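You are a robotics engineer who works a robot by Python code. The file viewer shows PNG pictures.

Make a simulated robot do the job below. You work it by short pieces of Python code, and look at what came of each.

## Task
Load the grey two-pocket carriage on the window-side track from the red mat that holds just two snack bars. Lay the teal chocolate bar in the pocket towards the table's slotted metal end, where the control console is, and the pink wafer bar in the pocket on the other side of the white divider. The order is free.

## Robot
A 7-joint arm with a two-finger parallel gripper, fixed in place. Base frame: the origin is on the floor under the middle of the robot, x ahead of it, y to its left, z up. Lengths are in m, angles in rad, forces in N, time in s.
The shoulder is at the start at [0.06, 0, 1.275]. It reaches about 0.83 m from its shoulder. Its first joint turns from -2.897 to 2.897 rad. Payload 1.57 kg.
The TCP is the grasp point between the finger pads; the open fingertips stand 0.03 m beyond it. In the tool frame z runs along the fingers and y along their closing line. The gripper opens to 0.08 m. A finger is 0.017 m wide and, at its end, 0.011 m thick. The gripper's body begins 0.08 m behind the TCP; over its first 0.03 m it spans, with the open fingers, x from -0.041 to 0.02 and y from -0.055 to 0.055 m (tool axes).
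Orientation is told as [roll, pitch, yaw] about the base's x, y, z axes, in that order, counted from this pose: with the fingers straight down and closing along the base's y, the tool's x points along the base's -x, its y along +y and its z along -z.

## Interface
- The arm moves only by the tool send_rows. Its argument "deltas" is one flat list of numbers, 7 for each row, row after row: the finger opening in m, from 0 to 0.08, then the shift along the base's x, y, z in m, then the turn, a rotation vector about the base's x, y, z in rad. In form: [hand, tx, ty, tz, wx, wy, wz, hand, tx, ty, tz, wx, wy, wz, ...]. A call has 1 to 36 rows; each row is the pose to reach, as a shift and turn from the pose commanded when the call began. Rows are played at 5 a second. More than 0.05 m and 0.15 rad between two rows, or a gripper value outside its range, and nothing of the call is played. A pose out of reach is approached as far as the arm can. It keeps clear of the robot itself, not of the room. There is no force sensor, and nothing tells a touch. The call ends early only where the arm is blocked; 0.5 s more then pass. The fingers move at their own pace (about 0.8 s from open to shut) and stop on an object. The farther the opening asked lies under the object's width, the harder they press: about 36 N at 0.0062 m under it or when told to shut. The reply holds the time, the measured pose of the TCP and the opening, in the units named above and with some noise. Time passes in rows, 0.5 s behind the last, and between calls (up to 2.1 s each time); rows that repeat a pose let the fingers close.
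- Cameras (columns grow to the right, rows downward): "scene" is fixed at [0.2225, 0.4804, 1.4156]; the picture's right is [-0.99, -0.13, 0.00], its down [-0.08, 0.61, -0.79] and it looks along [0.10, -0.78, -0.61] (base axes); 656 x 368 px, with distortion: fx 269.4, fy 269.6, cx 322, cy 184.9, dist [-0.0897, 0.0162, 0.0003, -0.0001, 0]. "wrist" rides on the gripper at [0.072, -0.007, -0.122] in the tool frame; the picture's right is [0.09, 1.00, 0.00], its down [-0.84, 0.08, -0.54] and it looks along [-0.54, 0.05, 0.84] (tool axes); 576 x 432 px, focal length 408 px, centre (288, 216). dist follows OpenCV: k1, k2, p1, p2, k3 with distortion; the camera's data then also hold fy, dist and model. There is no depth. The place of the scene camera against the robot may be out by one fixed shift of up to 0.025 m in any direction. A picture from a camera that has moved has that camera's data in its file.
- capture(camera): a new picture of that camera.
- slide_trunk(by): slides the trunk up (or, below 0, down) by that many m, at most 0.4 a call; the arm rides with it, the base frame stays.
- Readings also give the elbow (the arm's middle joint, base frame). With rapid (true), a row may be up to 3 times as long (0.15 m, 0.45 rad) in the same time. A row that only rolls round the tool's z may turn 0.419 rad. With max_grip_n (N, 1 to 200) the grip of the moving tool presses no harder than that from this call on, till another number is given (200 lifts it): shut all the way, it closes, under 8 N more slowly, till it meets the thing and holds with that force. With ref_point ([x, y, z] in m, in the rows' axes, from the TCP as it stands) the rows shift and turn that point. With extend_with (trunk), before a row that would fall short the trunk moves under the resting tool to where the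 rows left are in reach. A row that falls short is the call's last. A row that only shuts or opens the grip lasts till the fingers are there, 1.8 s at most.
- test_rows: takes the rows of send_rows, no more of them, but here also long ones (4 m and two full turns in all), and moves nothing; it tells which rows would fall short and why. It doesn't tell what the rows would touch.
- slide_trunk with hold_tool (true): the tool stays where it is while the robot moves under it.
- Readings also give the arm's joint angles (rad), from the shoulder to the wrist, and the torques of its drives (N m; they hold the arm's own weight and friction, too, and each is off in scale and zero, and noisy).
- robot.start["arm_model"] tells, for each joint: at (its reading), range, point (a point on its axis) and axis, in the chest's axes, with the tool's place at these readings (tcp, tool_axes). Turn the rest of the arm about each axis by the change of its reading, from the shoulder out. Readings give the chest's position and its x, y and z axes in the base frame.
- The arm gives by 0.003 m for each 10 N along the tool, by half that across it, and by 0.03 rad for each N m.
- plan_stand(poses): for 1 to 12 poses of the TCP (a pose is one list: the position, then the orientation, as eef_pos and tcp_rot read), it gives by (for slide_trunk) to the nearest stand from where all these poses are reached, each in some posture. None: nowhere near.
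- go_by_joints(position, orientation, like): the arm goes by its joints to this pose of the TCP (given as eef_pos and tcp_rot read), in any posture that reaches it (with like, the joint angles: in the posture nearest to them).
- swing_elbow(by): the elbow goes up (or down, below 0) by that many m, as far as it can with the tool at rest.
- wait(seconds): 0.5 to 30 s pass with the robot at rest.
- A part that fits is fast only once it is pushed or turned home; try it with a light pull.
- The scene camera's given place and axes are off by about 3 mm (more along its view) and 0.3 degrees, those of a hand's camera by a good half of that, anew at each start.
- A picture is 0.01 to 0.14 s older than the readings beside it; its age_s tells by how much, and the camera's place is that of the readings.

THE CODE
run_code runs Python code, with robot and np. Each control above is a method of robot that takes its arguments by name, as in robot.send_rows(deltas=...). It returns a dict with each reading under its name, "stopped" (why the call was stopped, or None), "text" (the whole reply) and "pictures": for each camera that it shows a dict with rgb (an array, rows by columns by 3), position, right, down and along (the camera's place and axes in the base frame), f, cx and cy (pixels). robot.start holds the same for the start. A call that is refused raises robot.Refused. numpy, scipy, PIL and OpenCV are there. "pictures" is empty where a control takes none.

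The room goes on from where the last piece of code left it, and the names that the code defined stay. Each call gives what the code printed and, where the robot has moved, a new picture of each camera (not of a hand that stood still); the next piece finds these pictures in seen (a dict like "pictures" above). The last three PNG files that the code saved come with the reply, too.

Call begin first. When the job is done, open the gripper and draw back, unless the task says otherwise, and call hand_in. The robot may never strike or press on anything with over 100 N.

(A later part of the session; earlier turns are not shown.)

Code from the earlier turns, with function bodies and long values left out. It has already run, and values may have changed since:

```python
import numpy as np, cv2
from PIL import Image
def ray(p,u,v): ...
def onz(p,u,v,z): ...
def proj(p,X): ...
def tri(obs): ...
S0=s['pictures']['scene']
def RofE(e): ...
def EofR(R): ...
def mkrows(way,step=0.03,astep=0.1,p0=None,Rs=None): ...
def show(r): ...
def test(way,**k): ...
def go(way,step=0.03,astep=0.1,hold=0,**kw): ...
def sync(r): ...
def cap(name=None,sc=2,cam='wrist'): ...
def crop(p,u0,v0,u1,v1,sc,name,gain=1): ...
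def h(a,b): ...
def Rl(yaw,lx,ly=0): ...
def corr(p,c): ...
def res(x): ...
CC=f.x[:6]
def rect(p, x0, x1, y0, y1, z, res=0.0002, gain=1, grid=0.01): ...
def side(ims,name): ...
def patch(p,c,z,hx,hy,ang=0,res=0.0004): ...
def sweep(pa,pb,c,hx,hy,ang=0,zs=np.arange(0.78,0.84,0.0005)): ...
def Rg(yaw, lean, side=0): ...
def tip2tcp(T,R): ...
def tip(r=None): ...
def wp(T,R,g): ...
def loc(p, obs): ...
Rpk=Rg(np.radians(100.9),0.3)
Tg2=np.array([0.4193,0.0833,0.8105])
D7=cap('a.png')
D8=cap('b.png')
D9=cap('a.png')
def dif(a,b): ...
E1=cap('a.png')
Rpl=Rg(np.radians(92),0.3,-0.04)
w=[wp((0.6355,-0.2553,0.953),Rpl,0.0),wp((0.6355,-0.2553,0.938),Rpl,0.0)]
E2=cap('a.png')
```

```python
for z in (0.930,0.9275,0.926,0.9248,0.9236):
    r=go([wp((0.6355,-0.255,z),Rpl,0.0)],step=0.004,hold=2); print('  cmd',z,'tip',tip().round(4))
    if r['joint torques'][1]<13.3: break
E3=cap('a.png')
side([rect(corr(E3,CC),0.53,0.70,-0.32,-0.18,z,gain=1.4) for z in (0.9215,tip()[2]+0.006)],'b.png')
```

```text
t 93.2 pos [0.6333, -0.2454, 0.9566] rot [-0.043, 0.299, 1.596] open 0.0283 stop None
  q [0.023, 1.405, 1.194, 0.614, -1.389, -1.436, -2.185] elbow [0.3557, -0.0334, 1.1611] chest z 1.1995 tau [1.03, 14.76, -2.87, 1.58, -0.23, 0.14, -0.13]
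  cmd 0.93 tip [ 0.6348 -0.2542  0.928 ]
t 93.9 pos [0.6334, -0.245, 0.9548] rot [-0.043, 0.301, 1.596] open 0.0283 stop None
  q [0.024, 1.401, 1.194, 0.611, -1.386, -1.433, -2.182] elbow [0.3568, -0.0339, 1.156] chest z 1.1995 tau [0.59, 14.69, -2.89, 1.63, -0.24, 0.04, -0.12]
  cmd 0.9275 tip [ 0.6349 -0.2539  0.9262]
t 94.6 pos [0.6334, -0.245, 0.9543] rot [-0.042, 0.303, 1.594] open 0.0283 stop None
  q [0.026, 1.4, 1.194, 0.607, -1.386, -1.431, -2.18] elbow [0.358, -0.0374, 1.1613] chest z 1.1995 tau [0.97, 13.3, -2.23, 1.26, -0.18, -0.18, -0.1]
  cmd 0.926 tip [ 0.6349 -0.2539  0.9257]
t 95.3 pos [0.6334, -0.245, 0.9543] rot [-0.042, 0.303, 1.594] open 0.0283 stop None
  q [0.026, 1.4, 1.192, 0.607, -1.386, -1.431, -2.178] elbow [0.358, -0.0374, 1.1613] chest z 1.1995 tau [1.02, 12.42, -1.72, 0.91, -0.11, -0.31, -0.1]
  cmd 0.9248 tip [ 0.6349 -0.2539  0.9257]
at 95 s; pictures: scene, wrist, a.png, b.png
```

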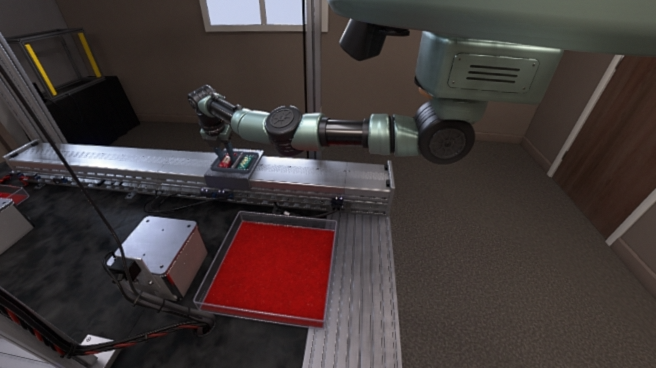

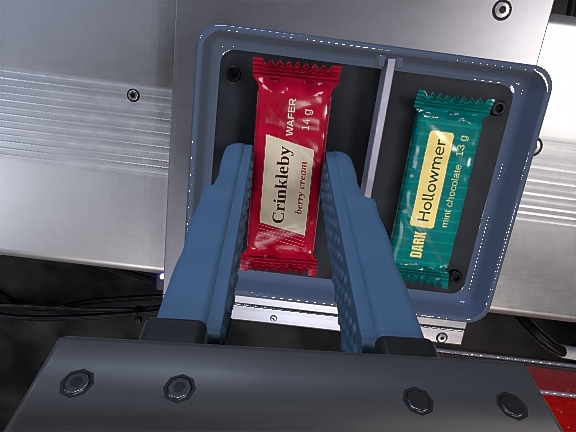

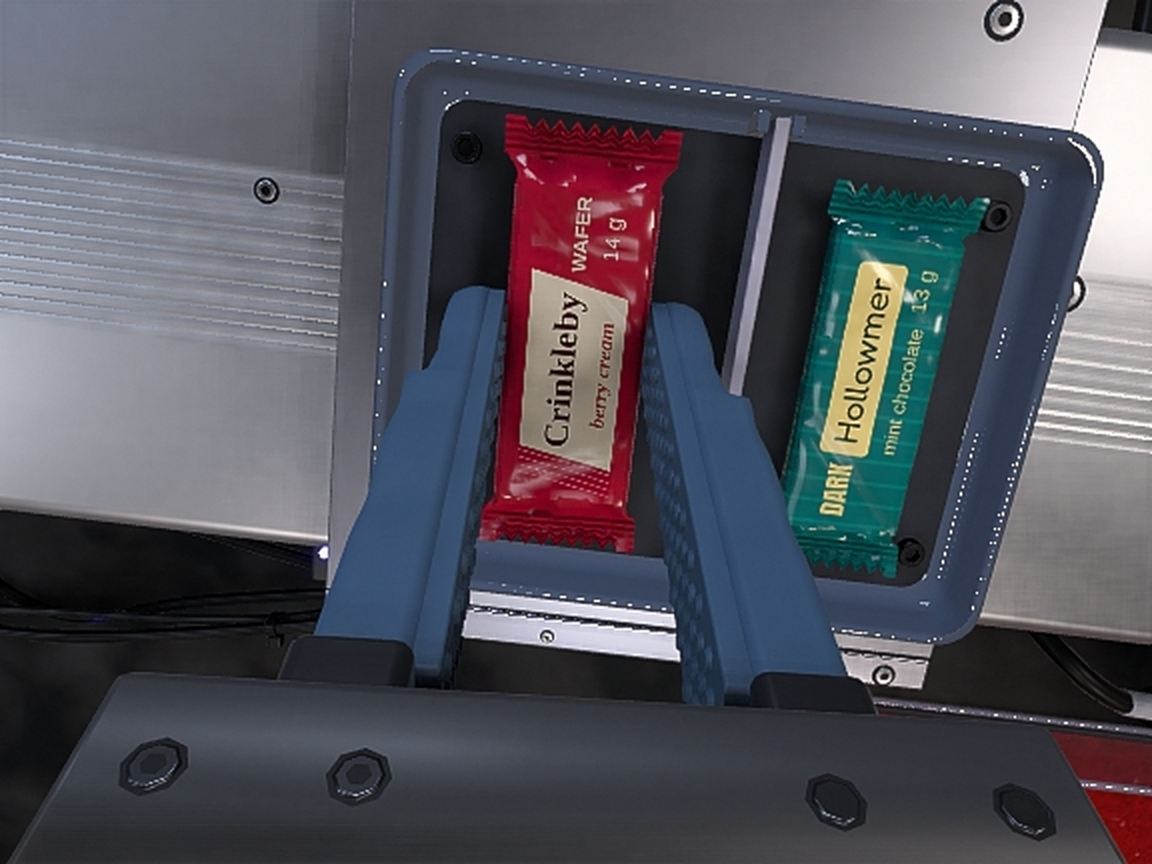

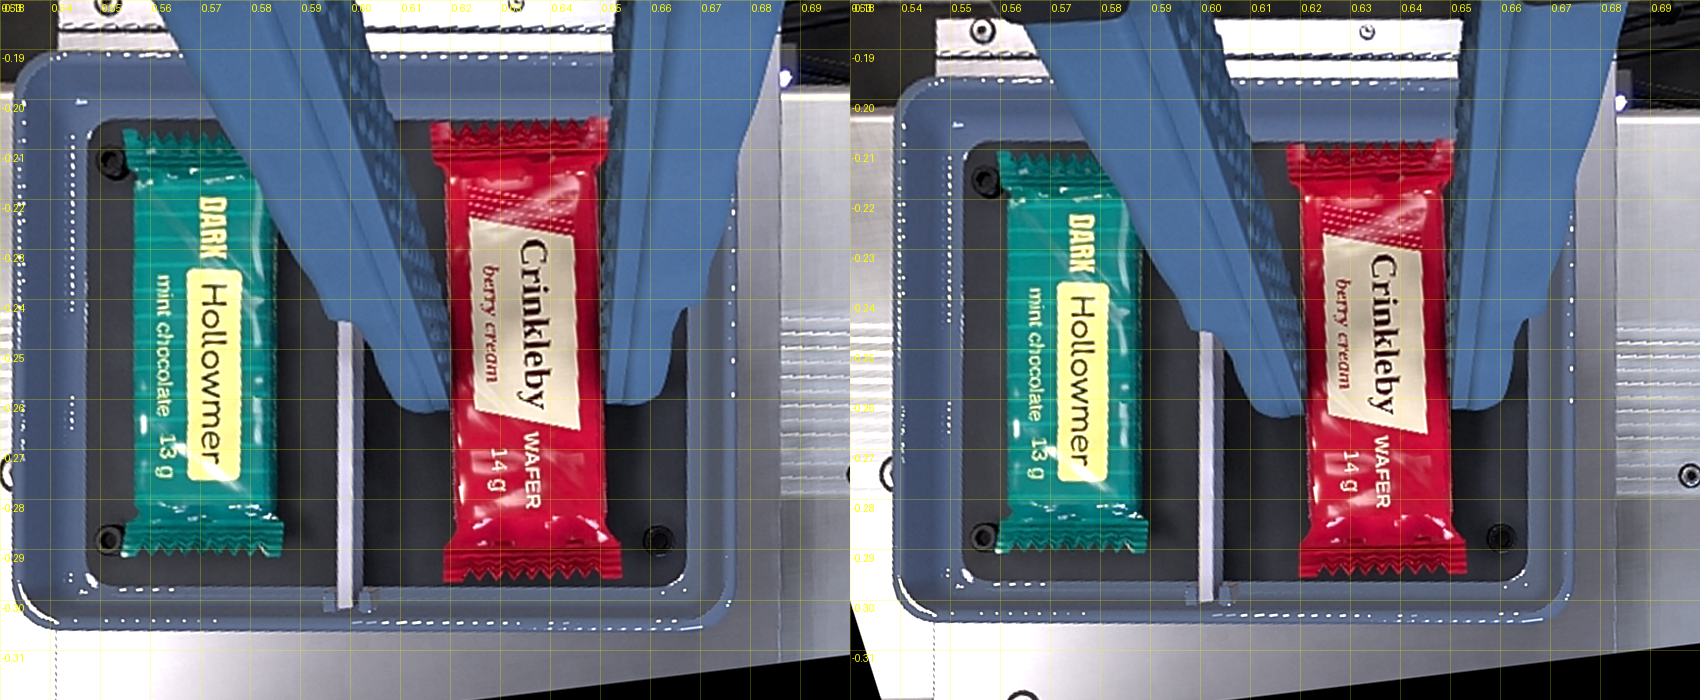

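```python
r=go([wp((0.6355,-0.255,0.9272),Rpl,0.0)],hold=1); print('tip',tip().round(4))
r=go([wp((0.6355,-0.255,0.9272),Rpl,0.0345)],hold=3); print('tip',tip().round(4))
E4=cap('a.png')
r=go([wp((0.6350,-0.255,0.95),Rpl,0.0345)],step=0.004,hold=1); print('tip',tip().round(4))
r=go([wp((0.63,-0.25,0.98),Rpl,0.0345),wp((0.603,-0.25,1.0),Rg(np.pi/2,0.3),0.08)],step=0.012,hold=4); print('tip',tip().round(4))
E5=cap('b.png')
```

```text
t 95.8 pos [0.6334, -0.245, 0.9543] rot [-0.043, 0.302, 1.597] open 0.0283 stop None
  q [0.024, 1.4, 1.192, 0.609, -1.386, -1.433, -2.18] elbow [0.358, -0.0374, 1.1613] chest z 1.1994 tau [0.11, 13.89, -2.72, 1.83, -0.14, 0.0, -0.18]
tip [ 0.6349 -0.2539  0.9257]
t 97.0 pos [0.6337, -0.2454, 0.9558] rot [-0.043, 0.302, 1.597] open 0.0344 stop None
  q [0.024, 1.401, 1.192, 0.611, -1.384, -1.435, -2.182] elbow [0.3601, -0.0381, 1.1616] chest z 1.1994 tau [0.65, 14.73, -2.78, 1.67, -0.27, 0.04, -0.16]
tip [ 0.6352 -0.2543  0.9272]
t 98.7 pos [0.6325, -0.2441, 0.9775] rot [-0.043, 0.302, 1.597] open 0.0344 stop None
  q [0.021, 1.435, 1.173, 0.625, -1.386, -1.475, -2.197] elbow [0.3581, -0.0322, 1.1719] chest z 1.1994 tau [0.71, 15.08, -3.02, 1.6, -0.25, 0.0, -0.11]
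tip [ 0.634  -0.253   0.9489]
t 100.8 pos [0.6008, -0.2403, 1.0277] rot [0.002, 0.297, 1.568] open 0.08 stop None
  q [-0.08, 1.461, 1.154, 0.857, -1.431, -1.607, -2.309] elbow [0.3609, -0.0054, 1.1833] chest z 1.2055 tau [0.78, 14.29, -3.72, 1.35, -0.22, 0.05, -0.11]
tip [ 0.6007 -0.2491  0.999 ]
at 101 s; pictures: scene, wrist, a.png, b.png
```

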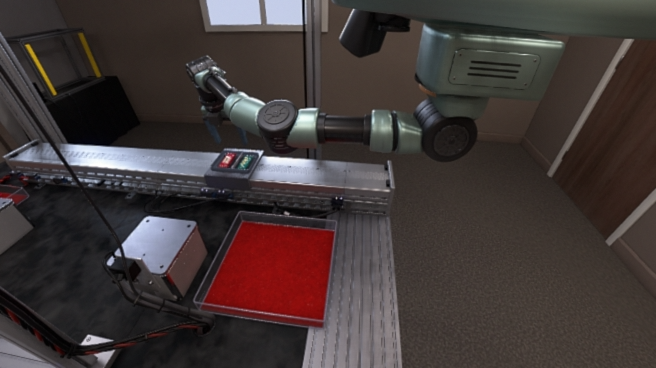

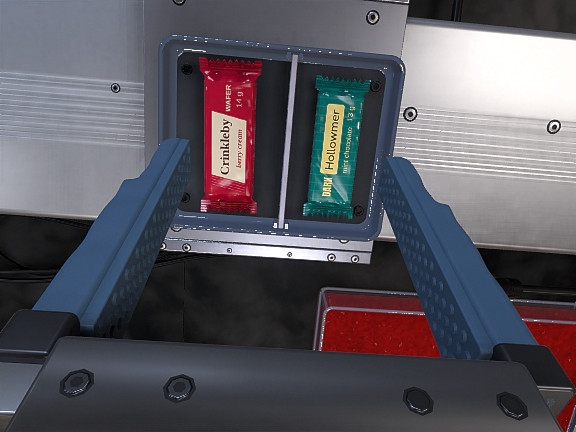

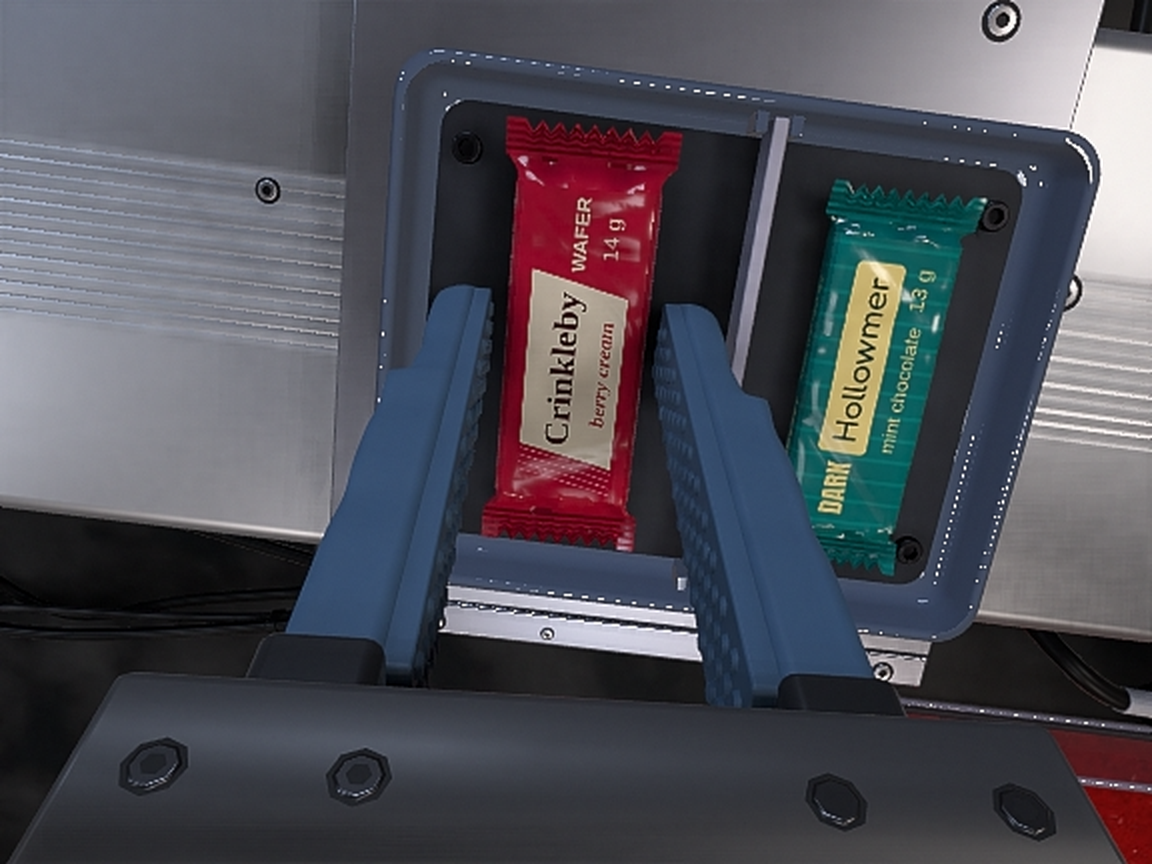

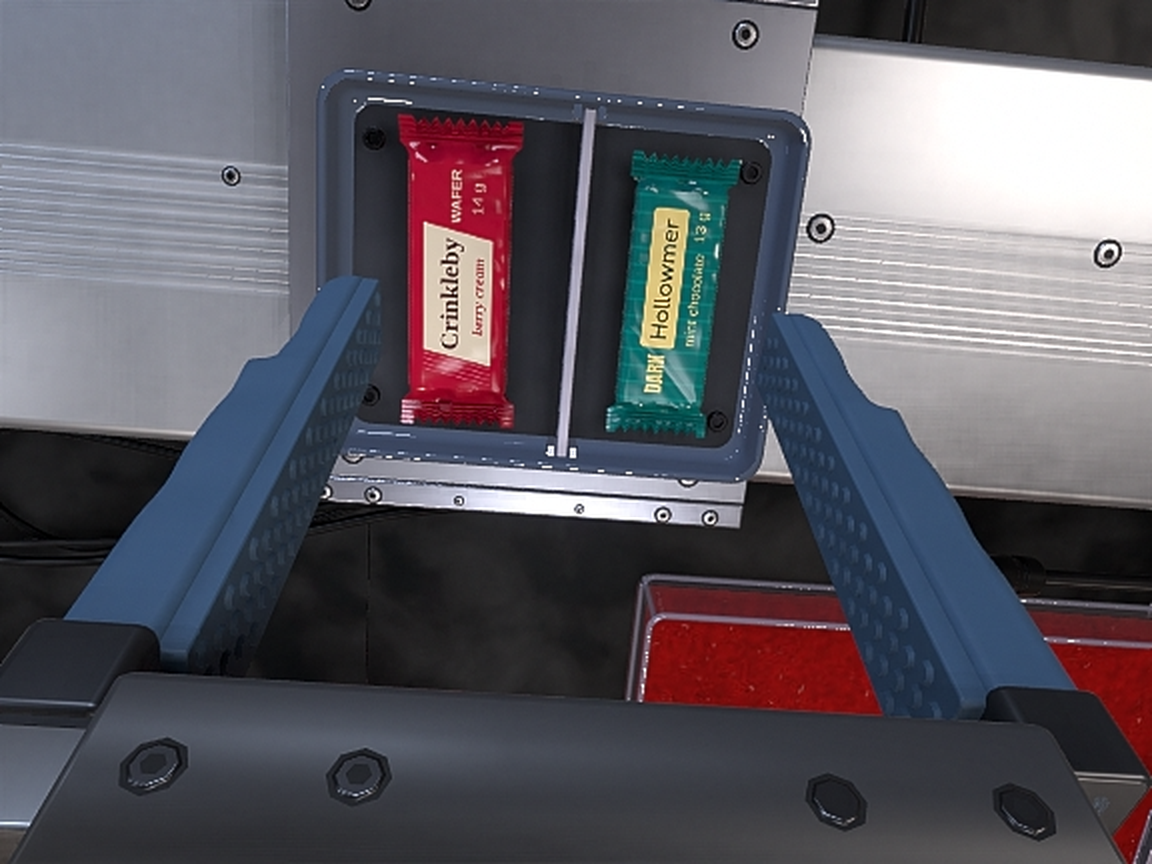

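```python
r=robot.slide_trunk(by=0.08); sync(r)
w=[((0.42,-0.08,1.08),Rg(np.radians(95),0.0),0.08),((0.40,0.0,1.06),Rg(np.radians(100),-0.55),0.08)]
t=test(w)
if 'every row' in t['text']:
    r=go(w,hold=3); G1=cap('a.png')
```

```text
t 102.4 pos [0.6023, -0.2397, 1.1081] rot [0.002, 0.297, 1.568] open 0.08 stop None
  q [-0.079, 1.461, 1.15, 0.853, -1.429, -1.611, -2.307] elbow [0.3637, -0.0074, 1.2639] chest z 1.2839 tau [0.79, 14.45, -3.96, 1.19, -0.33, -0.06, -0.16]
every row is in reach
t 108.5 pos [0.4002, -0.0029, 1.0597] rot [-0.005, -0.545, 1.748] open 0.08 stop None
  q [1.295, 1.21, -1.431, 1.979, 1.77, -1.574, -1.061] elbow [0.1648, -0.2661, 1.1821] chest z 1.2861 tau [0.51, 8.9, 5.91, 0.99, 0.36, 0.06, -0.12]
at 108 s; pictures: scene, wrist, a.png
```

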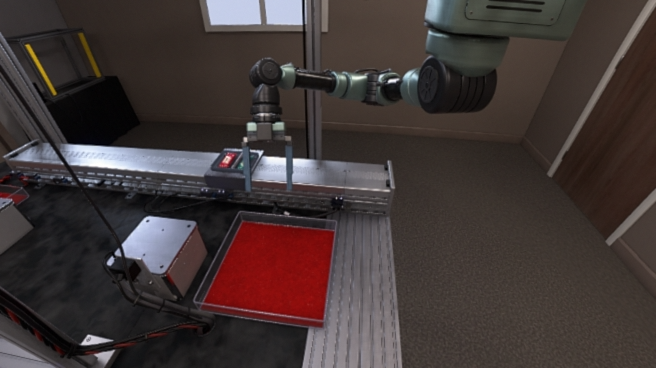

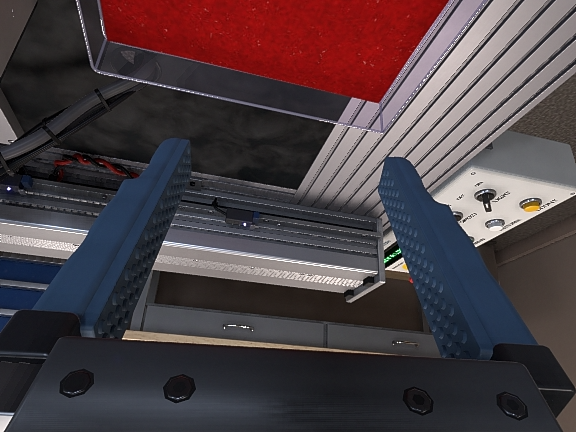

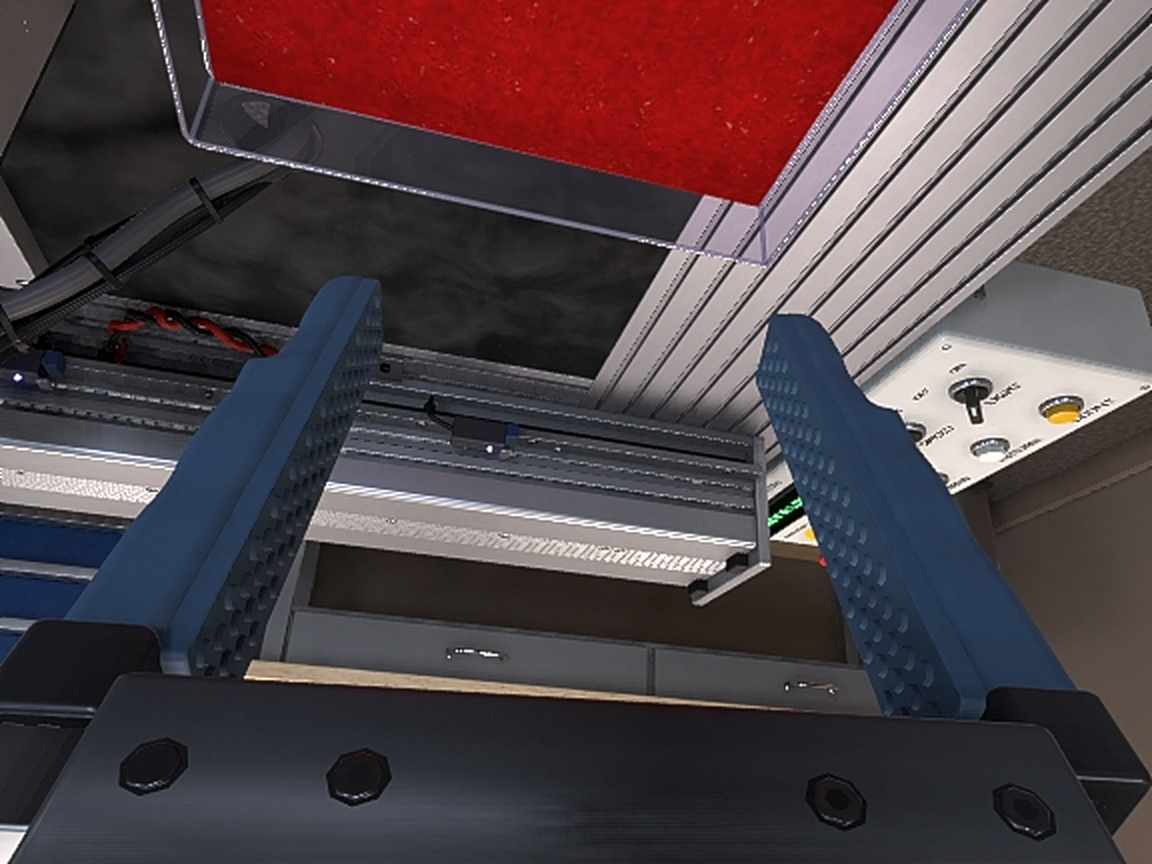

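```python
w=[((0.36,0.03,1.10),Rg(np.radians(100),-0.5),0.08)]
t=test(w)
if 'every row' in t['text']: r=go(w,step=0.015,hold=3)
S1=cap(cam='scene')
a=Image.fromarray(S0['rgb'][130:340,170:410]).resize((960,840),Image.LANCZOS);b=Image.fromarray(S1['rgb'][130:340,170:410]).resize((960,840),Image.LANCZOS)
side([a,b],'a.png')
```

```text
every row is in reach
t 110.1 pos [0.3592, 0.0279, 1.1013] rot [0.0, -0.498, 1.744] open 0.08 stop None
  q [1.299, 1.272, -1.365, 2.192, 1.822, -1.581, -0.836] elbow [0.1643, -0.2706, 1.2001] chest z 1.2861 tau [0.79, 7.72, 5.27, 0.09, 0.33, 0.13, -0.2]
at 110 s; pictures: scene, wrist, a.png
```

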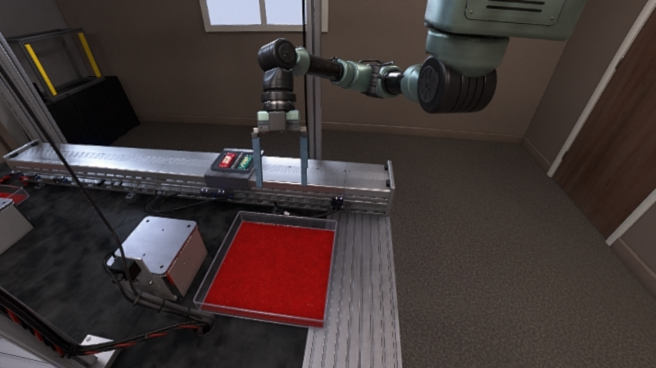

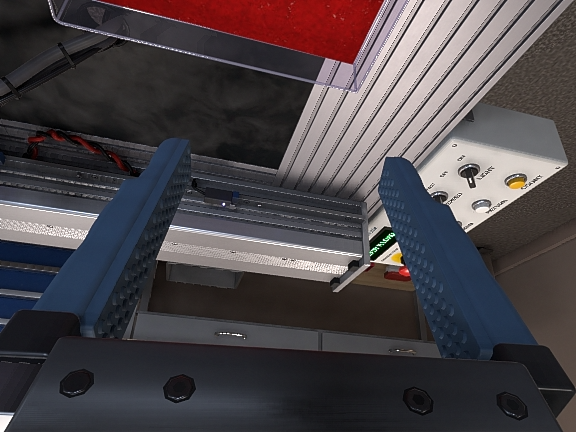

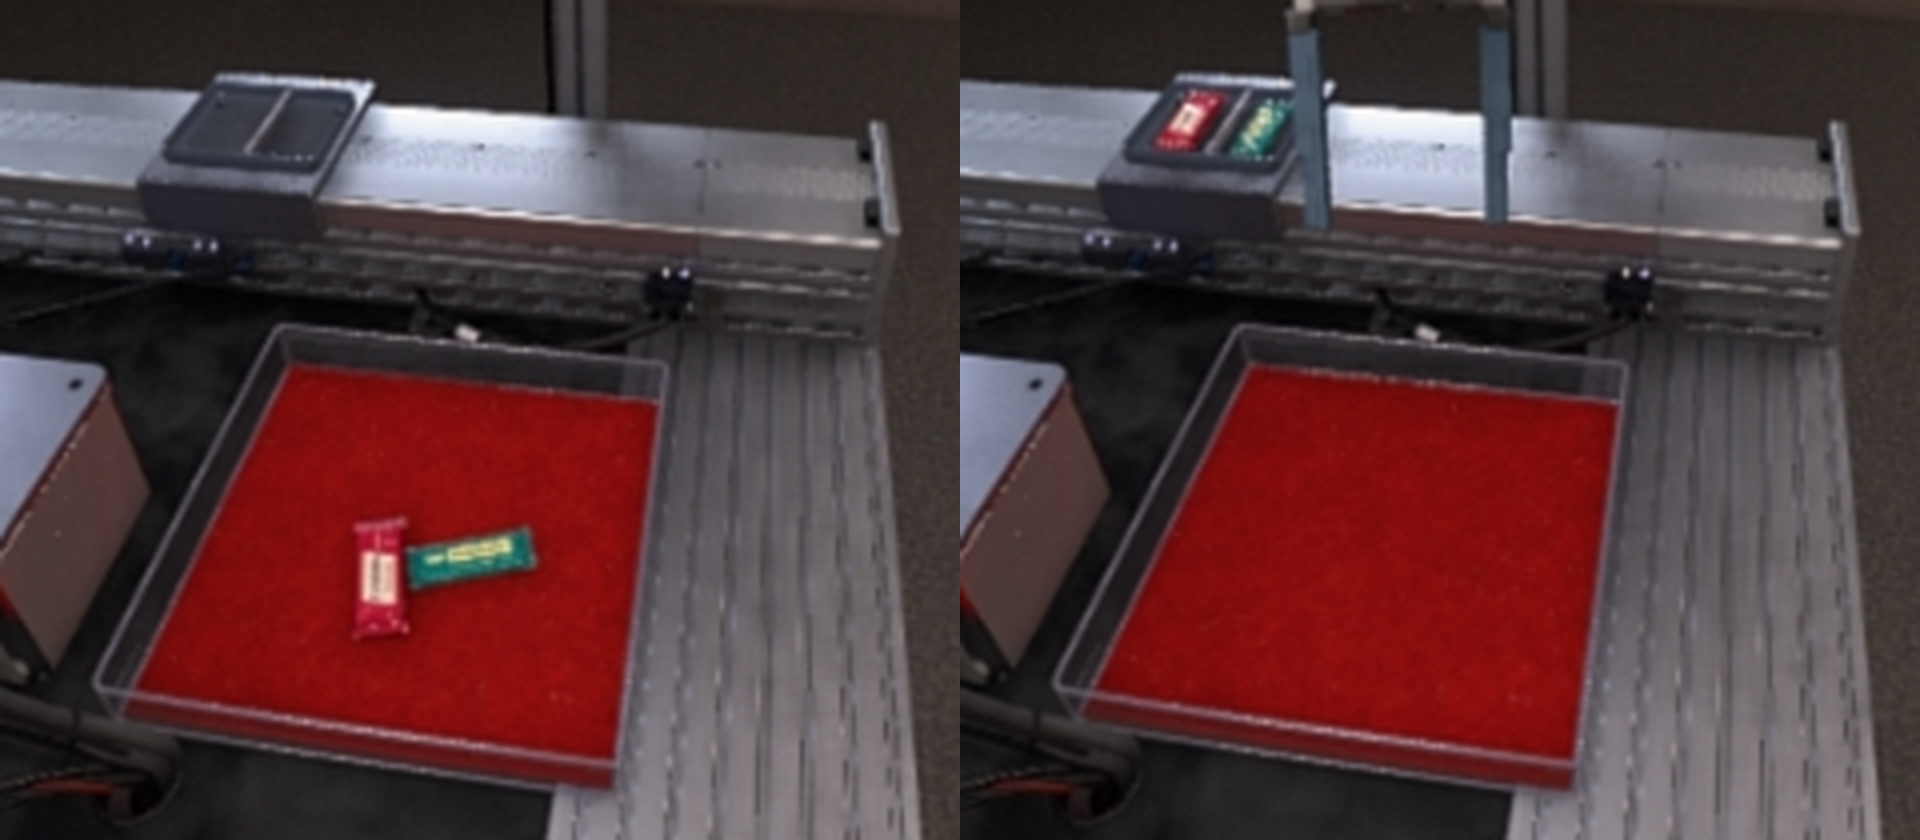

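Request:
hand_in()

```text
Handed in.
```

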